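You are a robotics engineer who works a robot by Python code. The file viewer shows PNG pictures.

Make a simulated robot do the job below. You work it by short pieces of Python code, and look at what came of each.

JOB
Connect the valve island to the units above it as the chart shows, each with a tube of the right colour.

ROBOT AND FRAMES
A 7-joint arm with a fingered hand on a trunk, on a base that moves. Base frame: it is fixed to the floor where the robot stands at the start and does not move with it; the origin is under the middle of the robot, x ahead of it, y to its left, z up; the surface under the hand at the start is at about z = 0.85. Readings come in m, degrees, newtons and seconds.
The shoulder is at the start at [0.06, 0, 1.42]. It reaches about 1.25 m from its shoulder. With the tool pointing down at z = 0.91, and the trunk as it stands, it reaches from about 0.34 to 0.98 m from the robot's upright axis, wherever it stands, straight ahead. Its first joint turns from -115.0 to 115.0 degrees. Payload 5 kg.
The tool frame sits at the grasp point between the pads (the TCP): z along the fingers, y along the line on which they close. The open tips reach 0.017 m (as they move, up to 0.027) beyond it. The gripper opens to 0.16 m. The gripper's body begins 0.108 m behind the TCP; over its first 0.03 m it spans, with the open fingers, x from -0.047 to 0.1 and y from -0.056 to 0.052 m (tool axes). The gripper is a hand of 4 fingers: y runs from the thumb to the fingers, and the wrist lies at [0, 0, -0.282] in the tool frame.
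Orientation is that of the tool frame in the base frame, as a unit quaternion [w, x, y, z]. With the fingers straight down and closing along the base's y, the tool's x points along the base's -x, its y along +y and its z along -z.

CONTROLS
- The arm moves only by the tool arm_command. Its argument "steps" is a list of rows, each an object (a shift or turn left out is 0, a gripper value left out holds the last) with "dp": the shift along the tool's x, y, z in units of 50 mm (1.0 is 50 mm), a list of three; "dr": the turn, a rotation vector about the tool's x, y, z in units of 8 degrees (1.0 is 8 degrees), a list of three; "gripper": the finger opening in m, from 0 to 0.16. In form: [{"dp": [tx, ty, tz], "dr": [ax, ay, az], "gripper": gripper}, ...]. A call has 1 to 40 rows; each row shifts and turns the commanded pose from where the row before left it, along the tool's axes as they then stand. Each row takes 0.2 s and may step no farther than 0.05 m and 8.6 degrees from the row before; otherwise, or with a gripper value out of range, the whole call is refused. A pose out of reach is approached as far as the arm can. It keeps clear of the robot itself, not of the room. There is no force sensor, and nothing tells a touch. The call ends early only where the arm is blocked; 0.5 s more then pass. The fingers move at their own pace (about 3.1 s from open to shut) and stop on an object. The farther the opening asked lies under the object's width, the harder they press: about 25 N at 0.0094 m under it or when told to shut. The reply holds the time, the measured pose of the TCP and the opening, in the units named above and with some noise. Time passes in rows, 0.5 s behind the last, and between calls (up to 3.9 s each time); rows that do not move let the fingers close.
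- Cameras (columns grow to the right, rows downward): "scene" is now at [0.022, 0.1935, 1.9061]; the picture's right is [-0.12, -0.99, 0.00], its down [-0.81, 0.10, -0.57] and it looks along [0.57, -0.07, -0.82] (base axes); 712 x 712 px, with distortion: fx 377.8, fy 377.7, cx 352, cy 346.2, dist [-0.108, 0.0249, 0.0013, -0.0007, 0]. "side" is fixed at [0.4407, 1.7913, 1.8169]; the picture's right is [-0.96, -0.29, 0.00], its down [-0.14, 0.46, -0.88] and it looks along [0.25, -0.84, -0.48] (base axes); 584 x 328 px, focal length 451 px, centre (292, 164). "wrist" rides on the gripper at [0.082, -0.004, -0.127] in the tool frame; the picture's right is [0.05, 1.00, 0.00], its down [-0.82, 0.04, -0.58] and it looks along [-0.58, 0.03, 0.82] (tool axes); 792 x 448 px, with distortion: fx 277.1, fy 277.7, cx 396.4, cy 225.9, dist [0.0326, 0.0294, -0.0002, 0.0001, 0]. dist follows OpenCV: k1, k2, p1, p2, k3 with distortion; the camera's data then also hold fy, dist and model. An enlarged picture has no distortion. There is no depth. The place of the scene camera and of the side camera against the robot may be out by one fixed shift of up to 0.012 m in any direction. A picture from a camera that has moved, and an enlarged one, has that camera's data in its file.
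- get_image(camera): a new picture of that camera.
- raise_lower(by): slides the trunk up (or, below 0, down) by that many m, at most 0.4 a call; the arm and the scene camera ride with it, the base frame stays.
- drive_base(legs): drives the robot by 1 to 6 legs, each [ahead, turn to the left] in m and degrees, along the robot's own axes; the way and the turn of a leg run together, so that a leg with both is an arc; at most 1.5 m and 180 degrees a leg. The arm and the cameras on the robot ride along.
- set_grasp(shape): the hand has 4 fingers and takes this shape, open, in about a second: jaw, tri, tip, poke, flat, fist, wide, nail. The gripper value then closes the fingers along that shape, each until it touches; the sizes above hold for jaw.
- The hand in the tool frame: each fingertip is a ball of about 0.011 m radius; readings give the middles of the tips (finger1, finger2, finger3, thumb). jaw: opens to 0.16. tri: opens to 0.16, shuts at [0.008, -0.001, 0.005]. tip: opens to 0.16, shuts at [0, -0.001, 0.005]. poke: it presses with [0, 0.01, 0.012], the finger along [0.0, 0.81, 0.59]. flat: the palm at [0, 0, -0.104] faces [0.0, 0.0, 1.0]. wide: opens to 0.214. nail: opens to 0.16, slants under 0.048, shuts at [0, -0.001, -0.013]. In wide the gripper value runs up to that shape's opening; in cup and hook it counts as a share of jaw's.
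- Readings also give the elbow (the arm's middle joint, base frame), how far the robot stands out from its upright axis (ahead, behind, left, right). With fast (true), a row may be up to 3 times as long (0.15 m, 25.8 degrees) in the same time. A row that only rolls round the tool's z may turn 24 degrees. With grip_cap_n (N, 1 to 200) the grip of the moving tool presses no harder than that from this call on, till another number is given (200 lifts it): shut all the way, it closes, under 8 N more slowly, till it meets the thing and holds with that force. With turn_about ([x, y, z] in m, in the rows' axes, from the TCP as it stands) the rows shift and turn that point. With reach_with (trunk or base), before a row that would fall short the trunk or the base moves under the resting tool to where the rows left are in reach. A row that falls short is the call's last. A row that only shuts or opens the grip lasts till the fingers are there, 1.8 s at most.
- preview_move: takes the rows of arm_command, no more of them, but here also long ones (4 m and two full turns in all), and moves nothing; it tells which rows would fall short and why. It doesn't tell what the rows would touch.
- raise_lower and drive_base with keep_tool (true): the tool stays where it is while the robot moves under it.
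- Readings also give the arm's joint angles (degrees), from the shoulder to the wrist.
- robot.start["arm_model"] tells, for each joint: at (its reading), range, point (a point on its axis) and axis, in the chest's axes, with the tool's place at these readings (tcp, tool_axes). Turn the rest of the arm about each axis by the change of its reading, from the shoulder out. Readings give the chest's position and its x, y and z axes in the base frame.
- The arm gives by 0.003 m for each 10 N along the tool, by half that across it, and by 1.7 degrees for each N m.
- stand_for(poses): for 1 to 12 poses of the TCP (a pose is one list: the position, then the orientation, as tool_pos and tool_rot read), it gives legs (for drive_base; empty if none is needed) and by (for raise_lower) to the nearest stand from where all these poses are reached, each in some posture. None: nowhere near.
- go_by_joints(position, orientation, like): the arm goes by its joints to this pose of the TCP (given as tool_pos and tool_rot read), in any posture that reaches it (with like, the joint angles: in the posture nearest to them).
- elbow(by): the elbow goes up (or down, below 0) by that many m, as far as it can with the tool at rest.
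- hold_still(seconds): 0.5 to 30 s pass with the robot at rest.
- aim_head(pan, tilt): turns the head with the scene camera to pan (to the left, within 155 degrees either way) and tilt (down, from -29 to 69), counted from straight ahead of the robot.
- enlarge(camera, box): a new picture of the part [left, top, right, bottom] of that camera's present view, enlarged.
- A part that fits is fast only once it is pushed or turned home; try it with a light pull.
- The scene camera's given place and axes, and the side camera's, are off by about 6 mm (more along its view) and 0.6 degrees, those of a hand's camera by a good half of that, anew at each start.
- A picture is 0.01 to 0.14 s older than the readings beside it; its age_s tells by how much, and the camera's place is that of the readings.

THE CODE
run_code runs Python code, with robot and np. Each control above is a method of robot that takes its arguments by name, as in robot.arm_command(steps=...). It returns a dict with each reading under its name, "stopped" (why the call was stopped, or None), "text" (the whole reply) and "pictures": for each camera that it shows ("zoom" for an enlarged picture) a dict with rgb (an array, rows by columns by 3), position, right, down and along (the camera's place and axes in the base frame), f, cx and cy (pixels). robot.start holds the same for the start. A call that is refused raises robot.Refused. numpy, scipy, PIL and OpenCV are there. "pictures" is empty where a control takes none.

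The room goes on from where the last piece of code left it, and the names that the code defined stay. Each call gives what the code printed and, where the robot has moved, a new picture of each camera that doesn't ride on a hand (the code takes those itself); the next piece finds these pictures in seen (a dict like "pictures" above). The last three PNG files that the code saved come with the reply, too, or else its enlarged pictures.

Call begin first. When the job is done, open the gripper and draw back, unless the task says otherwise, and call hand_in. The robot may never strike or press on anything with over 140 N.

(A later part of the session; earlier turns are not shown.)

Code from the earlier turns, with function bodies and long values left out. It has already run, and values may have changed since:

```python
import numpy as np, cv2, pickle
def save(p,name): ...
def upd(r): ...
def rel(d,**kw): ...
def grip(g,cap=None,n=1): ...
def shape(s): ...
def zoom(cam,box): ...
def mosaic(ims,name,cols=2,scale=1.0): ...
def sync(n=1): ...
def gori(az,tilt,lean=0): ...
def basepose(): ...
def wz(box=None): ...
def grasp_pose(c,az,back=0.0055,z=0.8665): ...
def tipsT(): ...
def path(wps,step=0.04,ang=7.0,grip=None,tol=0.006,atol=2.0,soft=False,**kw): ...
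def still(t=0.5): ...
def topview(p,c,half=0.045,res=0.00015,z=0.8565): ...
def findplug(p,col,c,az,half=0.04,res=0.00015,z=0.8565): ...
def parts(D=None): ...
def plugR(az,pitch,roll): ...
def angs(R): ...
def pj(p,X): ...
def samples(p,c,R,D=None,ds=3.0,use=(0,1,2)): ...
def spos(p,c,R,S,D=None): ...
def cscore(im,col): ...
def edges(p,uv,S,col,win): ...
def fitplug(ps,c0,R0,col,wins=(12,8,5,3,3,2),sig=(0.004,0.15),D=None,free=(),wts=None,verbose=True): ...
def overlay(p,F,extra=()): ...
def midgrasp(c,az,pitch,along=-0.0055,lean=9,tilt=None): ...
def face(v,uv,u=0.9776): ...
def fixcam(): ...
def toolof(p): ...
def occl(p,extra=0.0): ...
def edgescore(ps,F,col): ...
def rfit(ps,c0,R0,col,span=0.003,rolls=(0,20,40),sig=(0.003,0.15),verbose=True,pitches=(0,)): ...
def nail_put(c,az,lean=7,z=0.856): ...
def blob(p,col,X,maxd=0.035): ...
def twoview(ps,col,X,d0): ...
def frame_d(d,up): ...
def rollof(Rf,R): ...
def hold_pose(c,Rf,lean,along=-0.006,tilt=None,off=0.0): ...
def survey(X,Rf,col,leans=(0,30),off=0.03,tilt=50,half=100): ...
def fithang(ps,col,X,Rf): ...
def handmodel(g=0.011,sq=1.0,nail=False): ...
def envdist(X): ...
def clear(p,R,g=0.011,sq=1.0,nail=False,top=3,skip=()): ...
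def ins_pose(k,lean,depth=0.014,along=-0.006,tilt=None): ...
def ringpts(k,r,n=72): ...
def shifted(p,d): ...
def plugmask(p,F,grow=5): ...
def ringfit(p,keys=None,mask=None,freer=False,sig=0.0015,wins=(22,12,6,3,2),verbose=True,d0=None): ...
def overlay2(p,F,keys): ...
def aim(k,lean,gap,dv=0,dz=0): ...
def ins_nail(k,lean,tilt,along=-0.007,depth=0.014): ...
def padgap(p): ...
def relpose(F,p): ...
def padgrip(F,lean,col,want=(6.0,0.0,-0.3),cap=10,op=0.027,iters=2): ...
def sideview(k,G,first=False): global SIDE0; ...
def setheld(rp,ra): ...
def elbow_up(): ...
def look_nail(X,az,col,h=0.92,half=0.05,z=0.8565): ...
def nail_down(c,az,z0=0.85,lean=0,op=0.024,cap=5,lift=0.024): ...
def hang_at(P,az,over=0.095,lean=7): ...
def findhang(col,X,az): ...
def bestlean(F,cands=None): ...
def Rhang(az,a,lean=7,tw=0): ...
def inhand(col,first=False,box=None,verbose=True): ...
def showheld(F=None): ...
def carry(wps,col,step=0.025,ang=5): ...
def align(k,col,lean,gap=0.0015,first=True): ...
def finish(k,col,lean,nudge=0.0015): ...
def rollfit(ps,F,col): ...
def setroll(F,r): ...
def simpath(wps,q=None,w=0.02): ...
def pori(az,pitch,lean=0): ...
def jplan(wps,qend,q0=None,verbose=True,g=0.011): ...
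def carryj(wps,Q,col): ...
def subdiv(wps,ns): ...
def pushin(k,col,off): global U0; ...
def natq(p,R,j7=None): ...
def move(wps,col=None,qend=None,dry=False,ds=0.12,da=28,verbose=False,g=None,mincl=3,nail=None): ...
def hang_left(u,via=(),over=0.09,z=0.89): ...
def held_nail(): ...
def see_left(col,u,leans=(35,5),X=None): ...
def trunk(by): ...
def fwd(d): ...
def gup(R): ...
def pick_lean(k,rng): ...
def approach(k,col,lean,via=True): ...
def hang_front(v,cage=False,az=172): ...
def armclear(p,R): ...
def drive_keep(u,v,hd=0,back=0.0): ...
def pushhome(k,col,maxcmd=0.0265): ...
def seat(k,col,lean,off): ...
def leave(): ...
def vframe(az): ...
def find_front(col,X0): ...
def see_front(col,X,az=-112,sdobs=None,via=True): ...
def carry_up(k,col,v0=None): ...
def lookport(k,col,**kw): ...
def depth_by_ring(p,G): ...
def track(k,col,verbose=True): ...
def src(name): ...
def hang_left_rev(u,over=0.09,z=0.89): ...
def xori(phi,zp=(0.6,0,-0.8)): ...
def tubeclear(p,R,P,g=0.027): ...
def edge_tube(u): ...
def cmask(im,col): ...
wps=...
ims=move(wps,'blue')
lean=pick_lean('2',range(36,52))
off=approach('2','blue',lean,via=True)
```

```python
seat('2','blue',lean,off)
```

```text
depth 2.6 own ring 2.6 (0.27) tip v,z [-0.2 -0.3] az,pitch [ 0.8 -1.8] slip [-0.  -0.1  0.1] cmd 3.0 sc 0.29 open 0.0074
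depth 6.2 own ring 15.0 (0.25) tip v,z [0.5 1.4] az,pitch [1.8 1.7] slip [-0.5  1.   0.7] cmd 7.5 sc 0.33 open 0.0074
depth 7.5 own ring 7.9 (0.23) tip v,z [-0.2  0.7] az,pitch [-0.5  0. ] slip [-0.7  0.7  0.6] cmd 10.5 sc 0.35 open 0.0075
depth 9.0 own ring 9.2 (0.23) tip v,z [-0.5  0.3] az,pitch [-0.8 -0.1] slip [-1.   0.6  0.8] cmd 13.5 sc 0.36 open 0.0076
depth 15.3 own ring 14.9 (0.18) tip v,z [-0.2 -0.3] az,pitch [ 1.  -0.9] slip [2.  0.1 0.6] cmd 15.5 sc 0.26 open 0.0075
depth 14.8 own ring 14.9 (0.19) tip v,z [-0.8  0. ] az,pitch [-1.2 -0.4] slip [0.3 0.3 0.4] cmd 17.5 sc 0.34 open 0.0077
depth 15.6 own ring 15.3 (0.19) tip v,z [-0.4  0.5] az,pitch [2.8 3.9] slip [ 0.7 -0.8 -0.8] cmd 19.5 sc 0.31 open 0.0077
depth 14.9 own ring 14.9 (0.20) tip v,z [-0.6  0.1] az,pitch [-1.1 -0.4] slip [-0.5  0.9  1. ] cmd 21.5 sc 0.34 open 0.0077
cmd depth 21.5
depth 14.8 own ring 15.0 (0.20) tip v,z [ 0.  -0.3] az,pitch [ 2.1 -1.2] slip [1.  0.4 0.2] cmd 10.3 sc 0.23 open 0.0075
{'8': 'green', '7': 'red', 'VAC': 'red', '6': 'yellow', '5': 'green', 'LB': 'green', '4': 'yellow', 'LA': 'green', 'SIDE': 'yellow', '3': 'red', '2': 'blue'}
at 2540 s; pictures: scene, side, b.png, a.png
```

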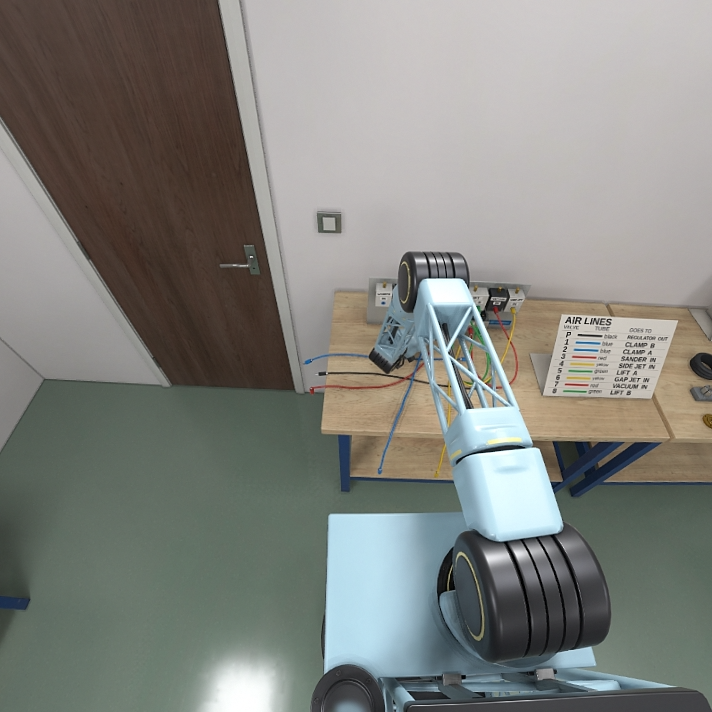

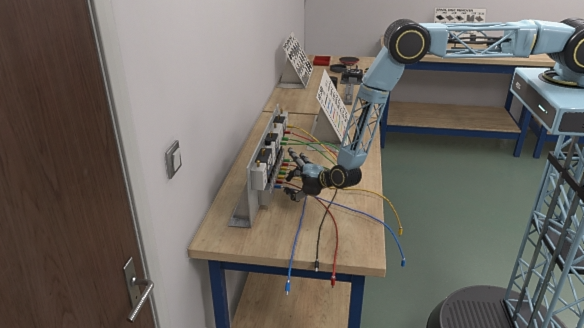

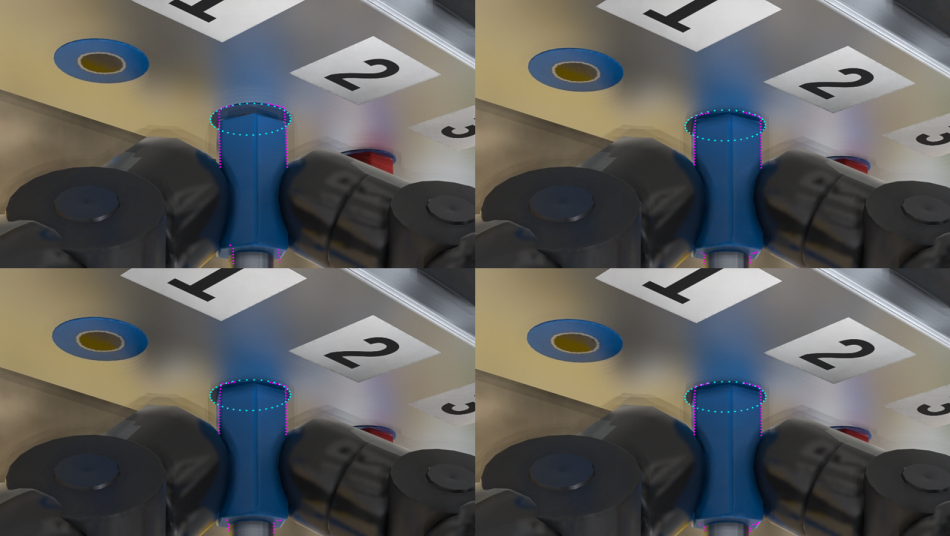

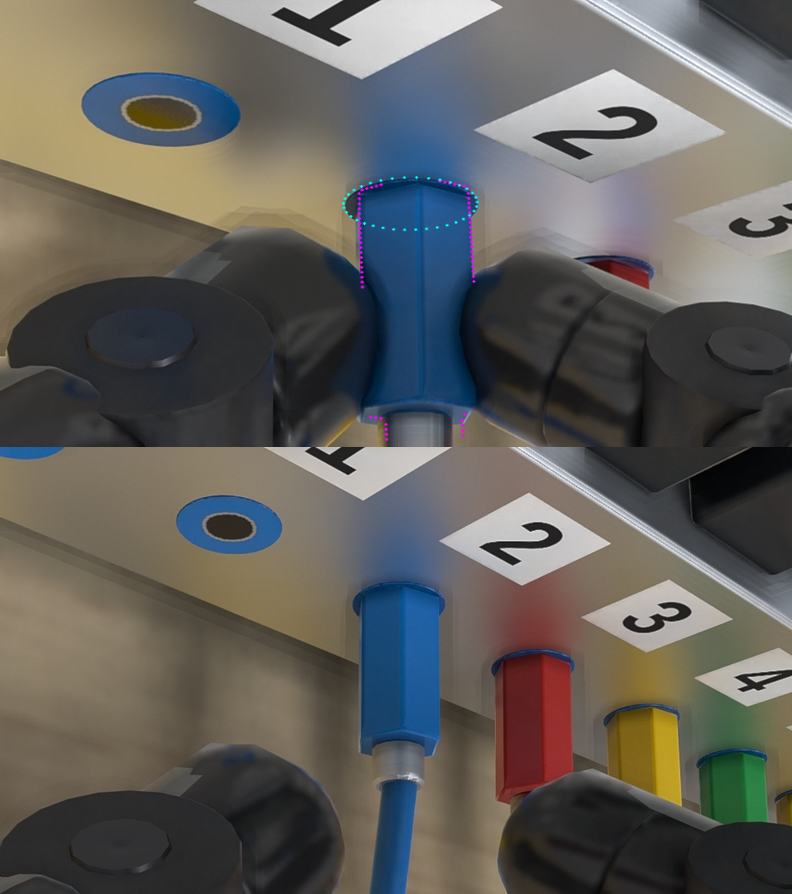

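```python
leave(); grip(0.075,n=2); move([([0.70,0.62,1.05],gori(70,10,10))],g=0.075)
save(zoom('side',[230,110,450,320]),'b.png')
upd(robot.drive_base(legs=[[0.11,0]])); sync(); print(basepose())
F,ps=see_left('blue',0.862,leans=(45,15)); l,cl=bestlean(F); print(F['c'],F['roll'],angs(F['R']))
```

```text
move: 2 legs, end q [-17.  50. -10. 115.  33. -15.  68.] least clearance (79.0, 'units', 'f2n') dev 0.011
move: 3 legs, end q [-26.  56.  -1. 102.   2.   8.  45.] least clearance (99,) dev 0.003
(array([0.1126, 0.291 , 1.4867]), np.float64(2.5874497794375615))
move: 2 legs, end q [-29.  75.   1.  82.   0.   7.  19.] least clearance (92.7, 'top', 'thp') dev 0.002
first guess [0.8612 0.6783 0.7951]
twoview c [0.8574 0.6837 0.8057] [0.0, 0.0] d [ 0.0214  0.7533 -0.6574]
hang c [0.8589 0.6821 0.8042] az,pitch [ 89.8 -39.1] roll -4.1 n 414 405 [(-4, 0.35), (-4, 0.35), (26, 0.26), (-4, 0.35)]
roll by inner edges -3.0 (outline -4) peak/median 22.3
lean (33.0, 0, (15.4, 'top', 'thp'))
[0.8589 0.6821 0.8042] -3.0 [ 89.845  -39.0966  -1.764 ]
at 2561 s; pictures: scene, side, b.png, a.png
```

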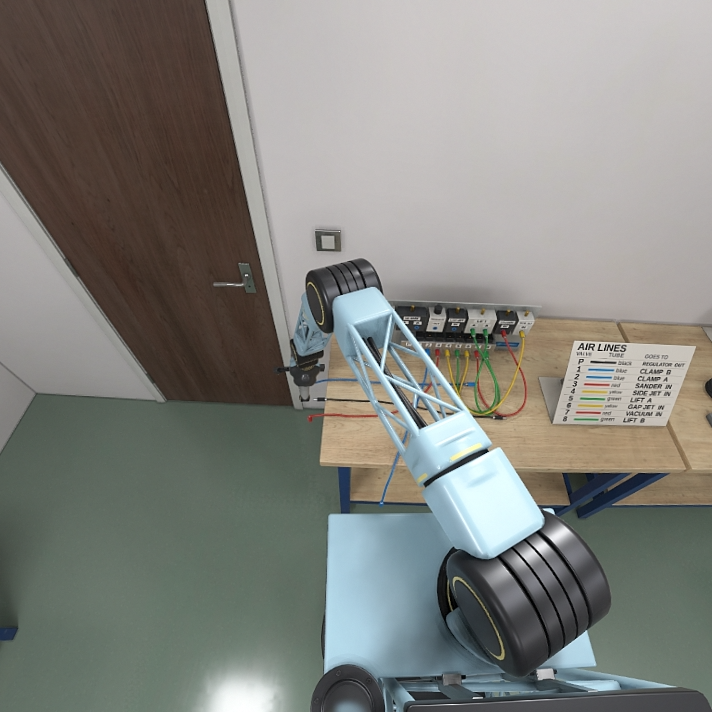

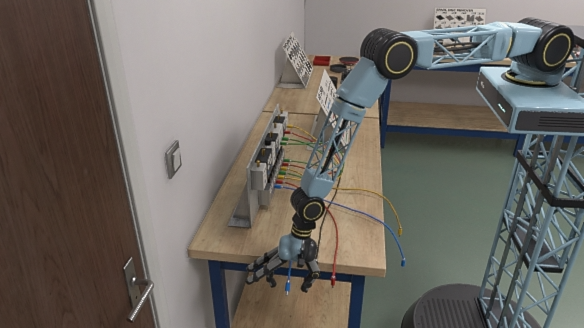

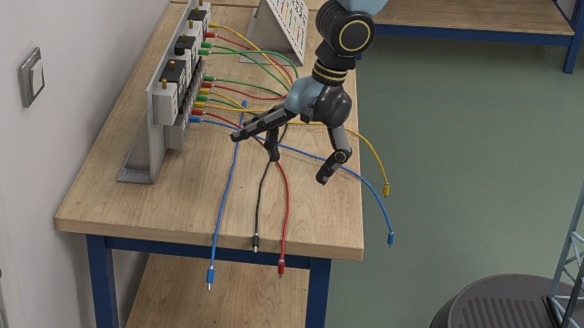

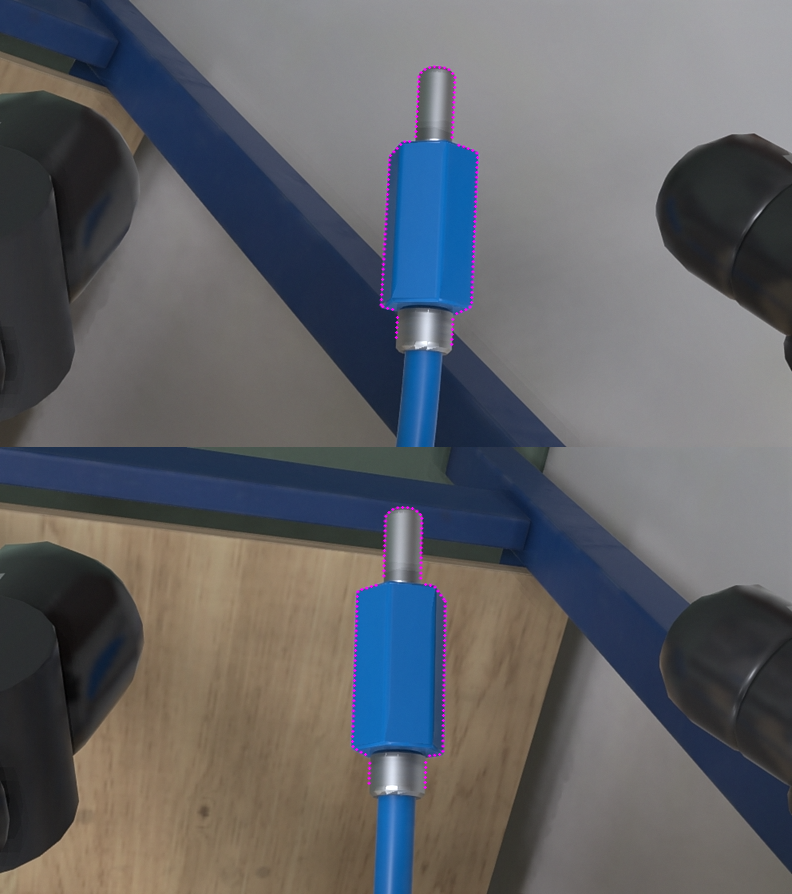

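```python
ims=padgrip(F,l,'blue',cap=18); rel([0,0.02,0.07],step=0.015); a,Fh=inhand('blue')
wps=[([0.85,0.84,0.92],pori(88,-10,30)),([0.83,0.97,0.95],pori(80,0,35))]
ims+=move(wps,'blue',ds=0.07); mosaic(ims,'a.png',scale=0.6); save(zoom('side',[230,110,450,320]),'b.png')
```

```text
open pinch: plug at [ 5.9 -0.4  2.7] [ 0.  -0.3 29.8] two-view [6.4 0.  1.1] score 0.38
open pinch: plug at [ 6.6 -0.2 -0.8] [ 0.  -0.3 29.9] two-view [ 7.7  0.1 -2.4] score 0.39
held (along,left,up) [ 5.9 -0.7 -0.6] yaw,pitch,roll [  2.7   0.  -27. ] open 0.0093 sc 0.33 182/191
held (along,left,up) [ 6.1 -0.7 -0.9] yaw,pitch,roll [  2.4   1.6 -26.5] open 0.0092 sc 0.33 188/193
move: 5 legs, end q [-38.  83.   2.  76. -22. -42.  56.] least clearance (68.6, 'top', 'thp') dev 0.003
held (along,left,up) [ 5.3 -0.6  0.7] yaw,pitch,roll [  2.5   0.4 -26.2] open 0.0092 sc 0.33 176/191
held (along,left,up) [ 5.3 -0.4  0.6] yaw,pitch,roll [  2.4   0.7 -26.5] open 0.0094 sc 0.34 178/193
at 2575 s; pictures: scene, side, a.png, b.png
```

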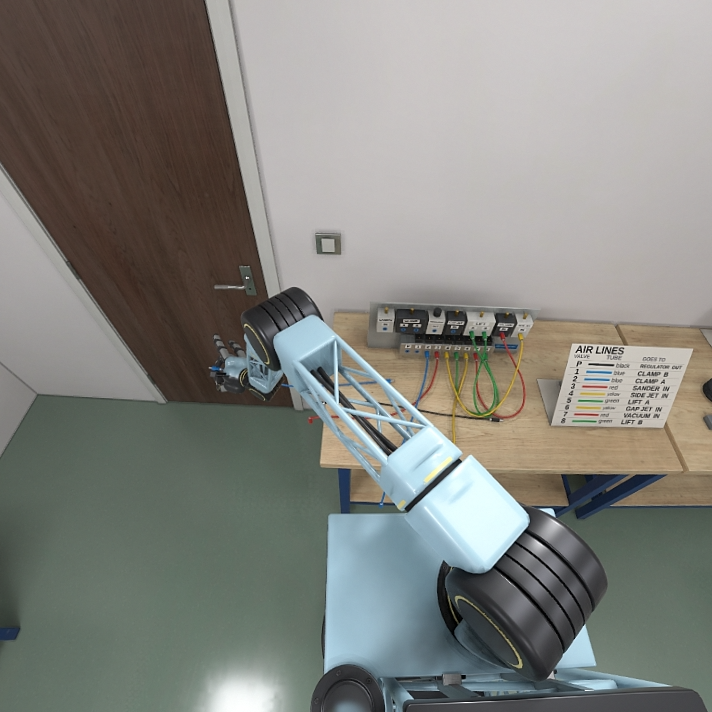

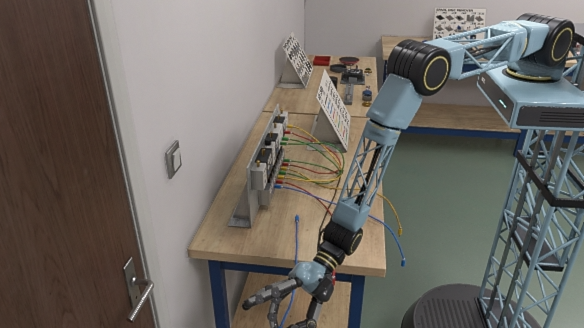

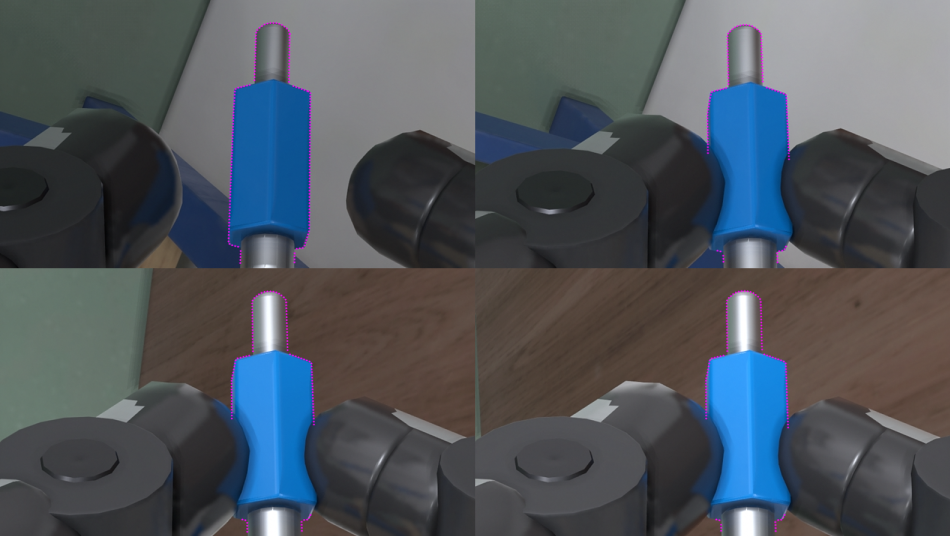

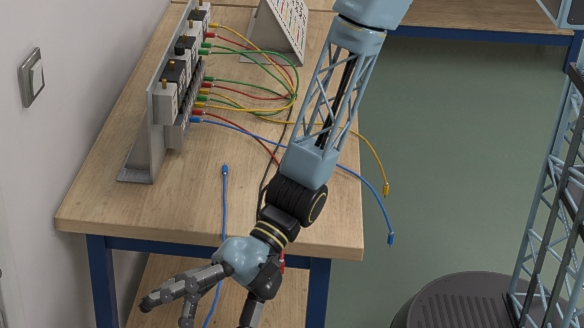

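```python
wps=[([1.0,0.80,1.0],pori(45,0,38)),([0.92,0.63,1.0],pori(22,0,38)),([0.83,0.47,1.0],pori(8,0,40)),([0.83,0.37,1.0],pori(0,0,40))]
ims=move(wps,'blue'); mosaic(ims,'a.png',scale=0.6); save(zoom('side',[230,110,450,320]),'b.png')
```

```text
move: 8 legs, end q [-15.  75.   5. 114.  42. -74.  47.] least clearance (74.3, 'units', 'f3') dev 0.003
held (along,left,up) [ 6.2 -0.6 -1.2] yaw,pitch,roll [  2.1   1.8 -27.3] open 0.0094 sc 0.29 162/186
held (along,left,up) [ 6.1 -0.5 -1. ] yaw,pitch,roll [  1.9   0.6 -28.1] open 0.0091 sc 0.30 171/200
held (along,left,up) [ 6.1 -0.5 -0.8] yaw,pitch,roll [  2.3   0.2 -29.2] open 0.0091 sc 0.24 137/179
held (along,left,up) [ 6.2 -0.5 -1.1] yaw,pitch,roll [ 2.1  0.7 29.2] open 0.0091 sc 0.21 145/177
at 2589 s; pictures: scene, side, a.png, b.png
```

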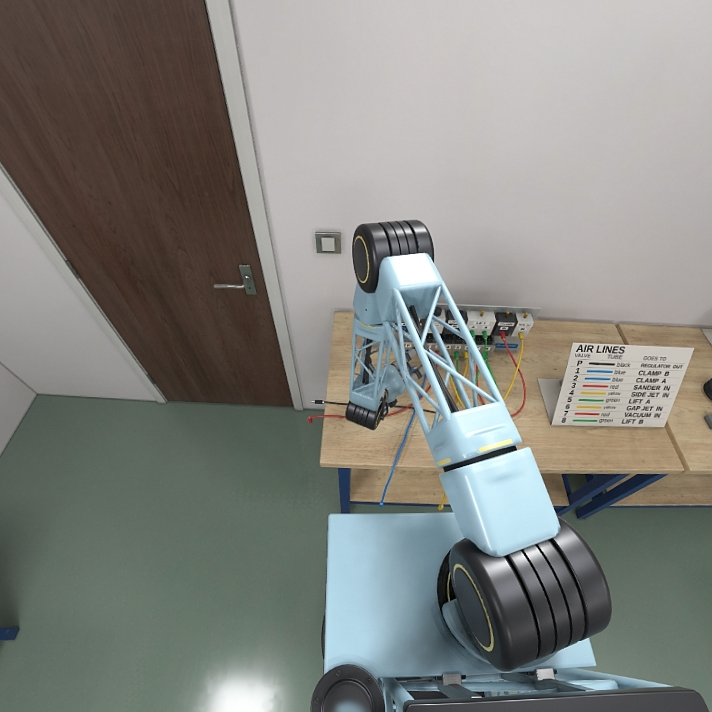

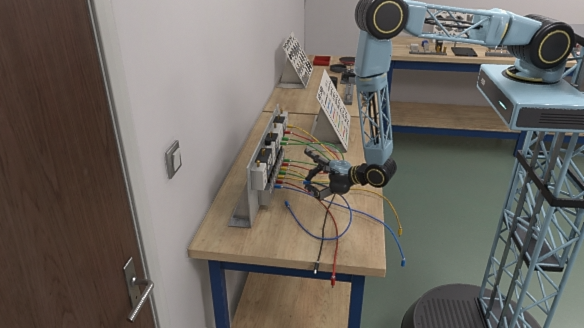

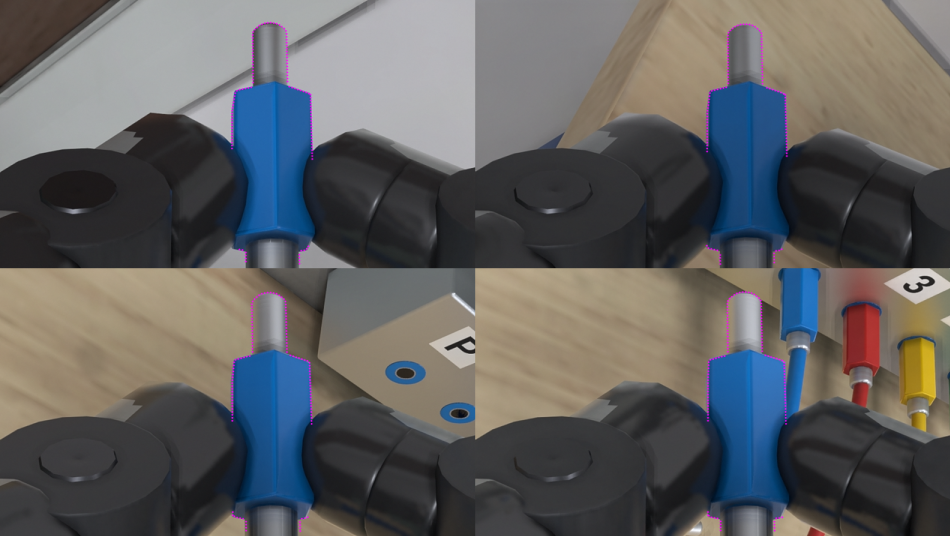

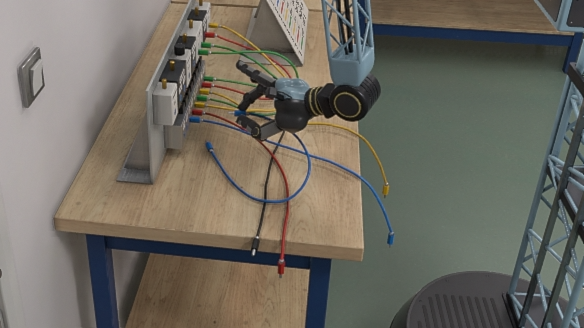

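```python
upd(robot.drive_base(legs=[[-0.11,0]])); sync(); print(basepose()); inhand('blue')
wps=[([0.68,0.24,0.99],pori(0,8,38)),([0.67,0.14,0.99],pori(-5,10,38))]
ims=move(wps,'blue',ds=0.09); still(1.0); mosaic(ims,'a.png',scale=0.6); save(zoom('side',[230,110,450,320]),'b.png')
```

```text
(array([0.0029, 0.2873, 1.4949]), np.float64(2.593074043161149))
held (along,left,up) [ 6.5 -0.8 -1.9] yaw,pitch,roll [ 2.7  1.9 29.5] open 0.0091 sc 0.28 162/191
move: 4 legs, end q [ 13.  83.   5. 120.  18. -95.  53.] least clearance (99,) dev 0.003
held (along,left,up) [ 6.3 -0.6 -1.4] yaw,pitch,roll [ 2.2  1.4 29.7] open 0.0091 sc 0.25 155/177
held (along,left,up) [ 6.  -0.1 -0.6] yaw,pitch,roll [  0.4   0.8 -29.1] open 0.0094 sc 0.29 178/197
at 2601 s; pictures: scene, side, a.png, b.png
```

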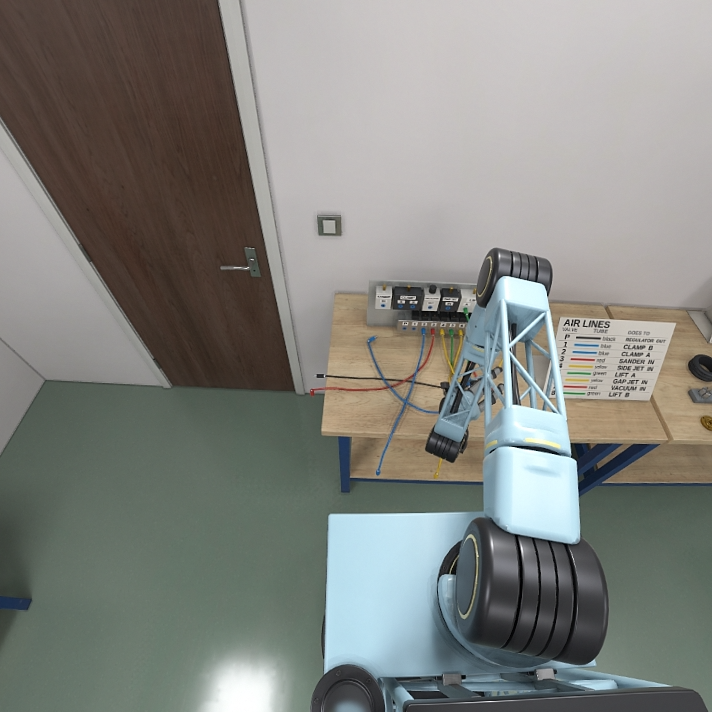

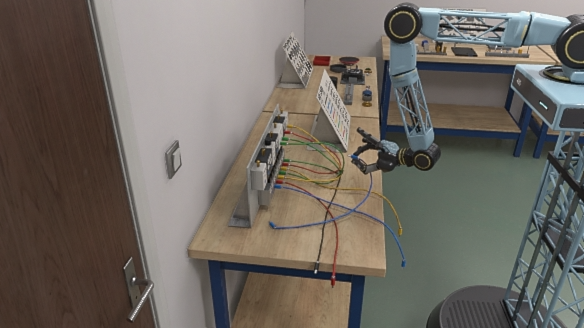

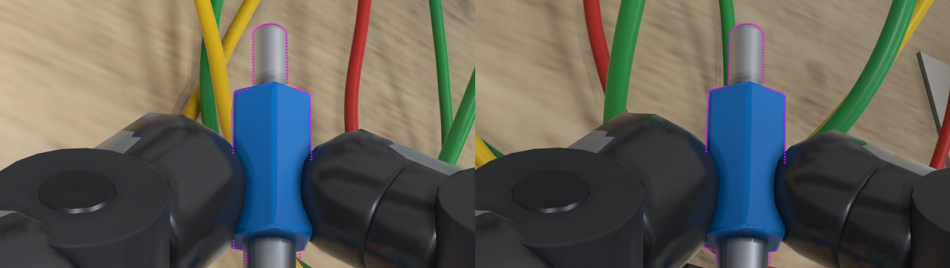

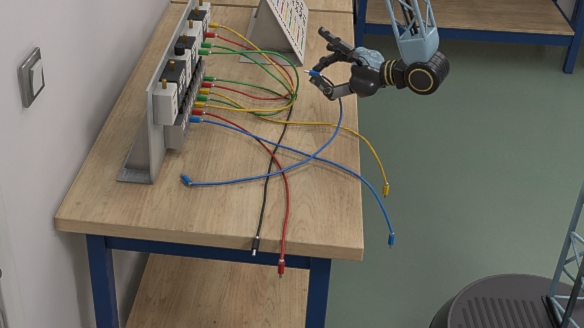

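```python
wps=[([0.66,0.05,1.02],pori(-5,10,38)),([0.68,0.22,1.03],pori(0,6,38)),([0.85,0.32,0.97],pori(0,0,40))]
ims=move(wps,'blue',ds=0.09); still(0.5); mosaic(ims,'a.png',scale=0.6); save(zoom('side',[230,110,450,320]),'b.png')
```

```text
move: 7 legs, end q [ -7.  79.   4.  97.  38. -63.  38.] least clearance (85.0, 'top', 'thp') dev 0.002
held (along,left,up) [ 6.3 -0.1 -0.7] yaw,pitch,roll [ -0.    2.8 -29.4] open 0.0099 sc 0.29 200/204
held (along,left,up) [ 6.4 -0.2 -0.7] yaw,pitch,roll [  0.9   4.8 -30. ] open 0.0098 sc 0.27 168/183
held (along,left,up) [ 6.1 -0.3 -0.3] yaw,pitch,roll [  3.8   4.4 -25.2] open 0.01 sc 0.27 177/196
at 2616 s; pictures: scene, side, a.png, b.png
```

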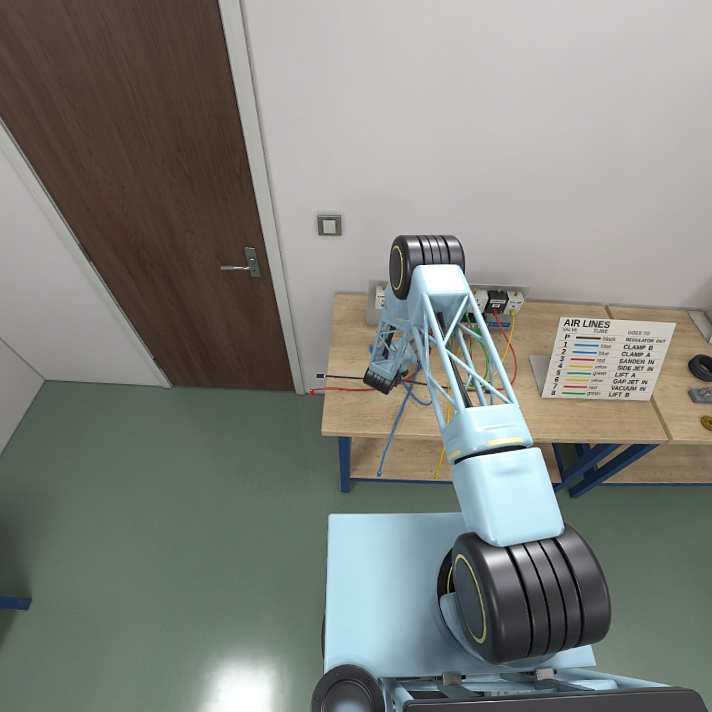

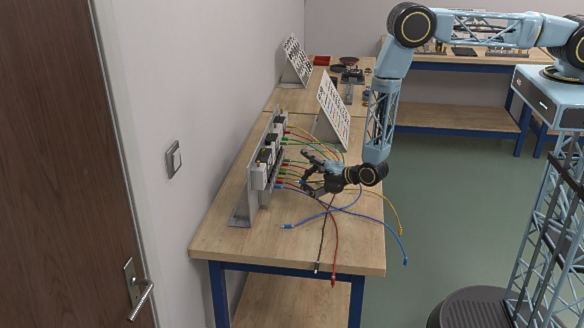

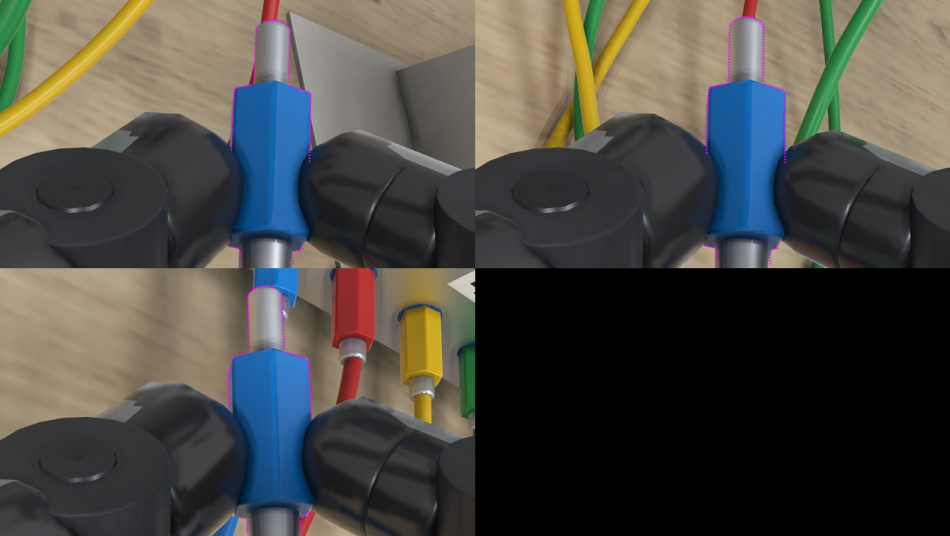

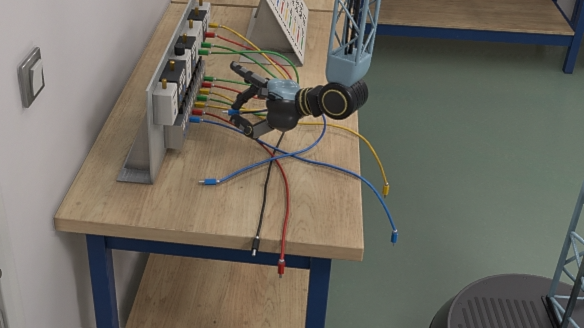

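```python
lean=pick_lean('1',range(36,52)); off=approach('1','blue',lean,via=True); print(off)
```

```text
lean 41 [(1.9, 'island', 'thn'), (5.2, 'plug2', 'f2n'), (8.9, 'sol', 'f1'), (9.8, 'units', 'f1')]
move: 1 legs, end q [ -8.  84.   6.  85.  48. -61.  30.] least clearance (51.2, 'top', 'thp') dev 0.002
held (along,left,up) [ 6.3 -0.3 -0.7] yaw,pitch,roll [  4.5   4.6 -25.1] open 0.01 sc 0.28 186/196
held (along,left,up) [ 6.8 -0.7 -1.5] yaw,pitch,roll [ 5.5  6.3 27.8] open 0.0093 sc 0.24 171/193
spare [0.0305, 0.1046, -0.0003] [-0.0299, 0.0933, 0.0034] [(1.9, 'island', 'thn'), (6.4, 'plug2', 'f2n'), (10.3, 'units', 'f1'), (10.8, 'sol', 'f1')]
held (along,left,up) [ 6.7 -0.6 -1.4] yaw,pitch,roll [ 5.6  7.7 27.6] open 0.0089 sc 0.23 124/164
rings ['P', '1', '2', '3', '4', '5', '6', '7'] shift mm [-0.58  1.25  1.17] n 290 inl 250 rms 0.53 
rings ['1', '2', '3'] shift mm [0.05 0.85 0.61] n 115 inl 101 rms 0.47 
tip - port (u,v,z) mm [-6.34  1.05  1.02] az,pitch [1.3 1.1] t 2623.2
held (along,left,up) [ 6.4 -0.1 -0.7] yaw,pitch,roll [  4.1   5.9 -24.7] open 0.0089 sc 0.28 153/165
rings ['P', '1', '2', '3', '4', '5', '6', '7'] shift mm [-0.54 -0.72  0.06] n 284 inl 238 rms 0.59 
rings ['1', '2', '3'] shift mm [ 0.03 -1.19 -0.52] n 113 inl 100 rms 0.52 
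tip - port (u,v,z) mm [-3.65  0.03  0.21] az,pitch [-1.   0.6] t 2626.1
held (along,left,up) [ 6.3 -0.1 -0.6] yaw,pitch,roll [  4.1   5.5 -24.8] open 0.0089 sc 0.30 159/167
rings ['P', '1', '2', '3', '4', '5', '6', '7'] shift mm [-0.98  0.88  0.1 ] n 280 inl 188 rms 0.65 
rings ['P', '1', '2', '3'] shift mm [-0.41  0.46 -0.54] n 124 inl 83 rms 0.62 
tip - port (u,v,z) mm [-1.72  0.42 -0.78] az,pitch [-1.2  0.5] t 2627.1
held (along,left,up) [ 6.8 -0.6 -1.7] yaw,pitch,roll [ 5.3  6.8 28.2] open 0.0089 sc 0.27 142/164
rings ['P', '1', '2', '3', '4', '5', '6', '7'] shift mm [-0.01 -1.   -0.3 ] n 284 inl 245 rms 0.55 
rings ['P', '1', '2', '3'] shift mm [ 0.57 -1.32 -0.68] n 133 inl 109 rms 0.63 
tip - port (u,v,z) mm [-0.81 -1.16  0.17] az,pitch [0.4 0.6] t 2628.4
held (along,left,up) [ 6.4 -0.  -0.7] yaw,pitch,roll [  3.9   5.5 -25.4] open 0.0089 sc 0.30 150/167
rings ['P', '1', '2', '3', '4', '5', '6', '7'] shift mm [-1.74  1.61 -0.2 ] n 281 inl 231 rms 0.63 
rings ['P', '1', '2', '3'] shift mm [-1.13  1.14 -0.81] n 129 inl 105 rms 0.63 
tip - port (u,v,z) mm [-3.05  0.54  0.41] az,pitch [-1.4  0.6] t 2629.4
 T [0.9398 0.2867 0.8972] z [ 0.749 -0.487 -0.449] x [0.656 0.449 0.607] open 0.0089 q [-5.4, 90.8, 5.0, 71.7, 49.9, -54.4, 24.2] t 2629.4
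rings ['P', '1', '2'] shift mm [-4.51 -4.08 -3.56] n 148 inl 104 rms 0.54 
[-0.0031  0.0005  0.0004]
at 2629 s; pictures: scene, side, a.png
```

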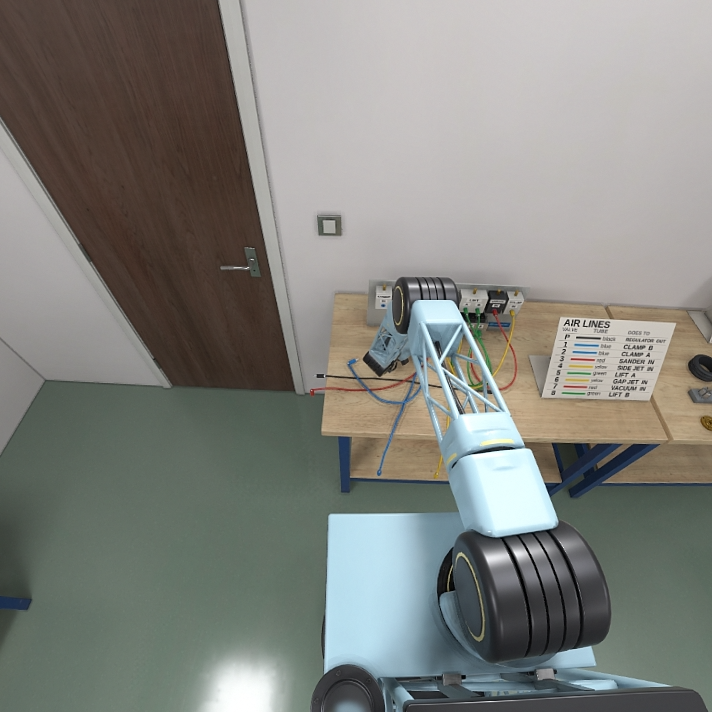

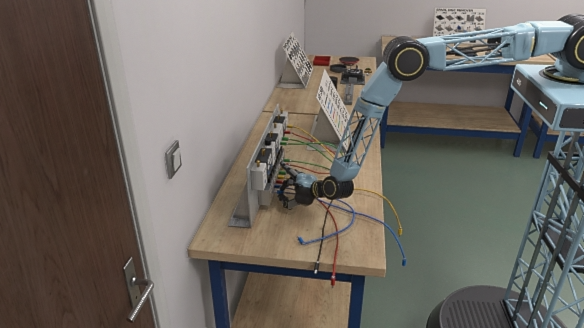

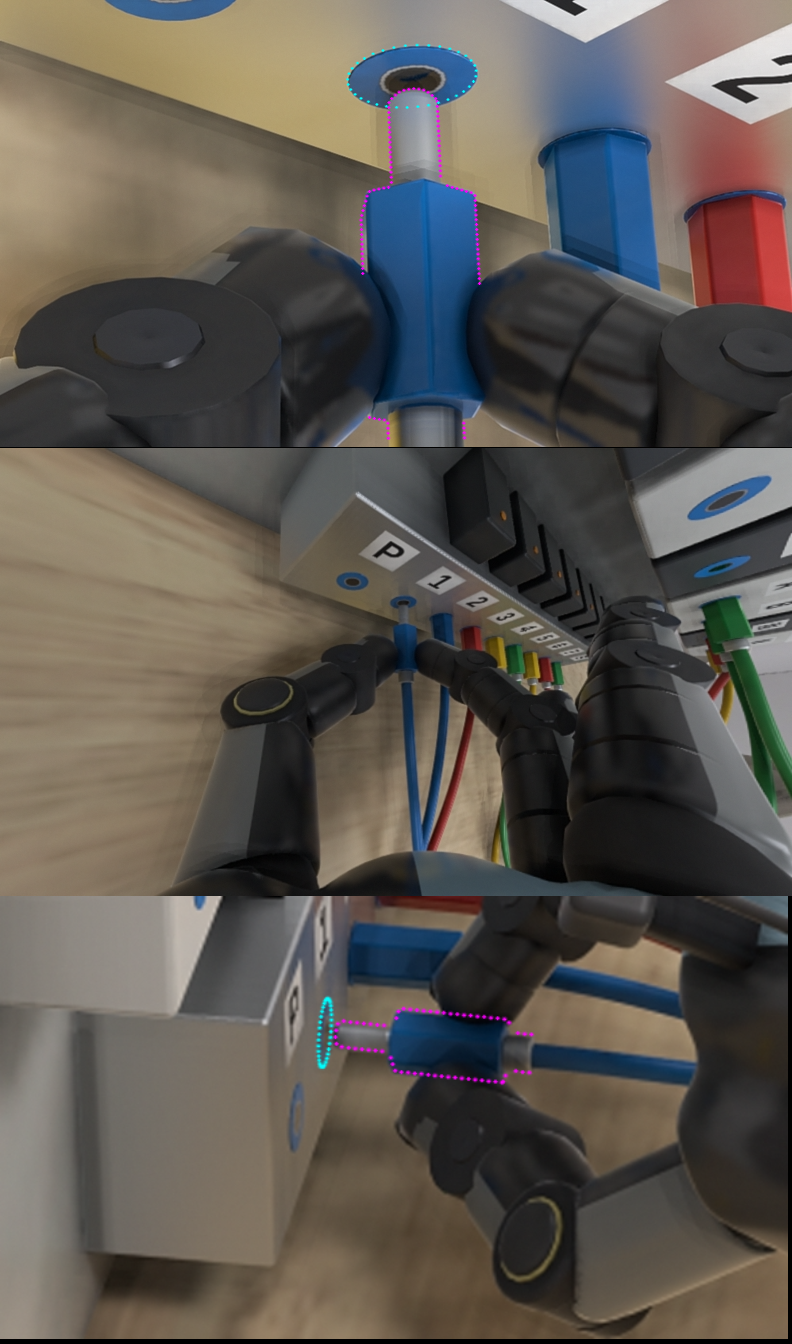

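```python
seat('1','blue',lean,np.array([-0.0027,0,0]))
```

```text
depth 2.6 own ring 2.5 (0.27) tip v,z [-0.5 -0.7] az,pitch [-1.8 -2.4] slip [ 0.1 -0.8 -0. ] cmd 3.0 sc 0.28 open 0.0089
depth 5.9 own ring 6.3 (0.27) tip v,z [-0.2  0.5] az,pitch [-2.3  0.8] slip [-0.2 -0.1  0.3] cmd 7.5 sc 0.30 open 0.009
depth 6.9 own ring 7.5 (0.26) tip v,z [0.2 0.9] az,pitch [-2.9  1.2] slip [-0.5  0.   0.3] cmd 10.5 sc 0.34 open 0.0092
depth 8.1 own ring 8.8 (0.25) tip v,z [0.3 1. ] az,pitch [-2.   2.4] slip [-0.8  0.1  0.6] cmd 13.5 sc 0.37 open 0.0096
depth 8.7 own ring 9.5 (0.24) tip v,z [0.5 1.2] az,pitch [-1.8  2.1] slip [-0.9  0.2  0.6] cmd 15.5 sc 0.38 open 0.0097
depth 12.0 own ring 12.3 (0.18) tip v,z [-0.4  0.5] az,pitch [-1.9  2. ] slip [-0.8 -0.2  0.3] cmd 17.5 sc 0.35 open 0.0097
depth 15.1 own ring 15.5 (0.19) tip v,z [0.6 2. ] az,pitch [4.3 8. ] slip [ 1.3 -2.1 -1.5] cmd 19.5 sc 0.32 open 0.0097
depth 15.5 own ring 15.4 (0.20) tip v,z [-0.3  1.1] az,pitch [2.9 6.7] slip [ 1.2 -2.5 -1.5] cmd 21.5 sc 0.32 open 0.0102
cmd depth 21.5
depth 16.1 own ring 15.0 (0.18) tip v,z [-2.9 -1.3] az,pitch [-0.5  2.9] slip [ 3.1 -3.4 -3.1] cmd 10.3 sc 0.33 open 0.0097
{'8': 'green', '7': 'red', 'VAC': 'red', '6': 'yellow', '5': 'green', 'LB': 'green', '4': 'yellow', 'LA': 'green', 'SIDE': 'yellow', '3': 'red', '2': 'blue', '1': 'blue'}
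at 2642 s; pictures: scene, side, b.png, a.png
```

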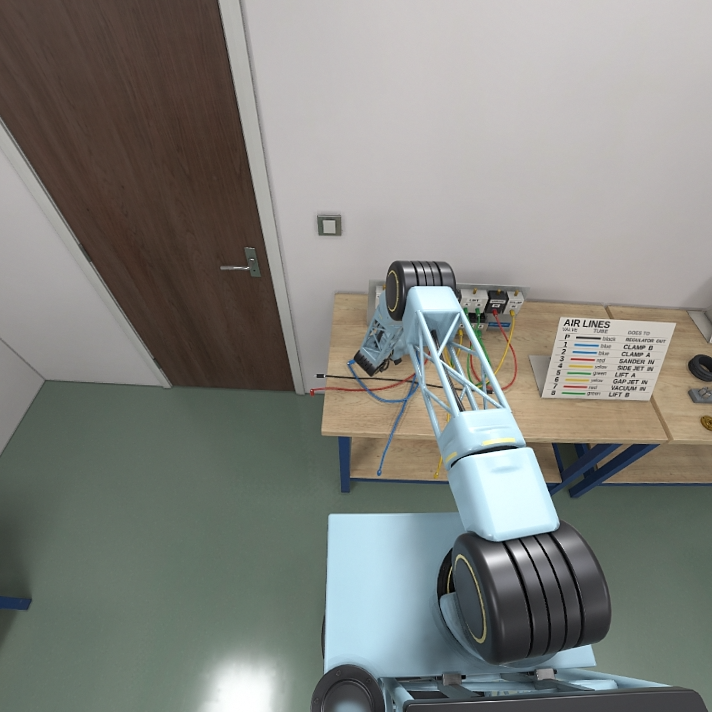

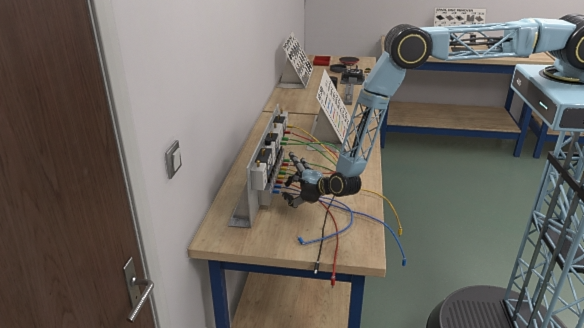

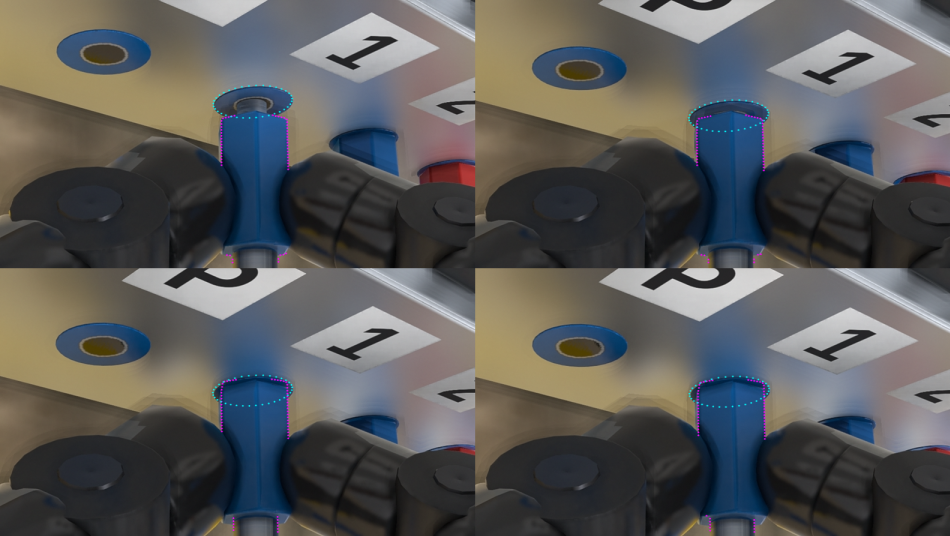

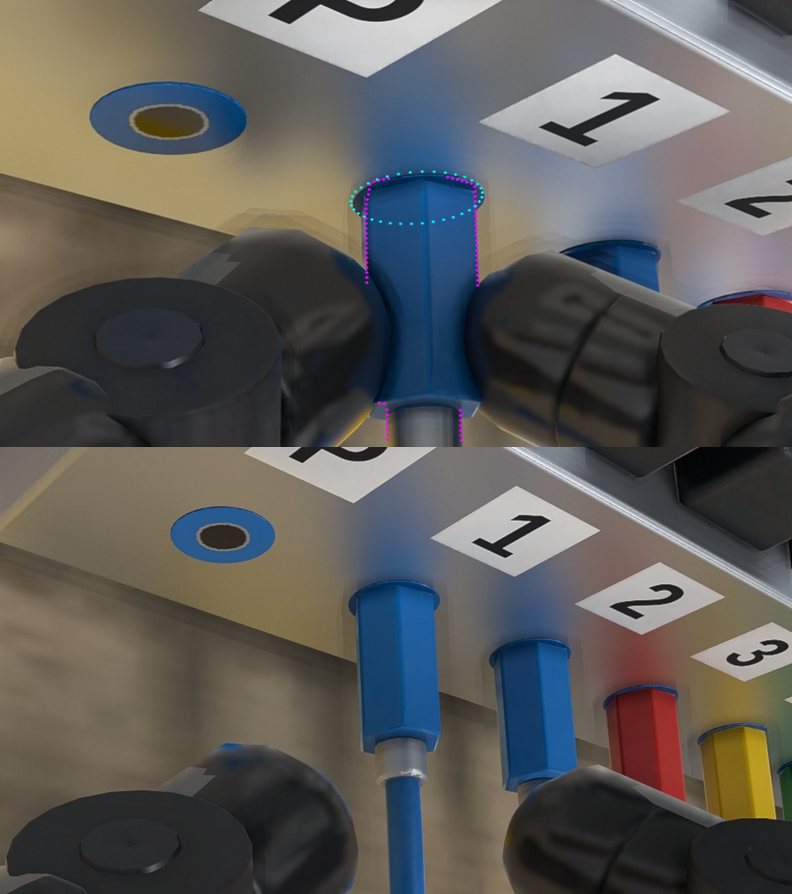

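```python
leave(); move([([0.76,0.60,1.02],gori(85,0,0))],g=0.075); shape('nail'); grip(0.07,n=2)
save(zoom('side',[230,110,450,320]),'b.png')
c,az,tv=look_nail(np.array([0.775,0.615]),88,'black'); mosaic([tv,wz()],'a.png',cols=1)
```

```text
move: 3 legs, end q [-23.  52. -12. 114.  36. -14.  70.] least clearance (80.2, 'units', 'thn') dev 0.014
move: 4 legs, end q [-22.  66.  -0.  81.   1.  33.  28.] least clearance (98.7, 'units', 'f1') dev 0.003
plug black [0.7746 0.6289] az 87.2 L,W 0.0284 0.0142
at 2657 s; pictures: scene, side, b.png, a.png
```

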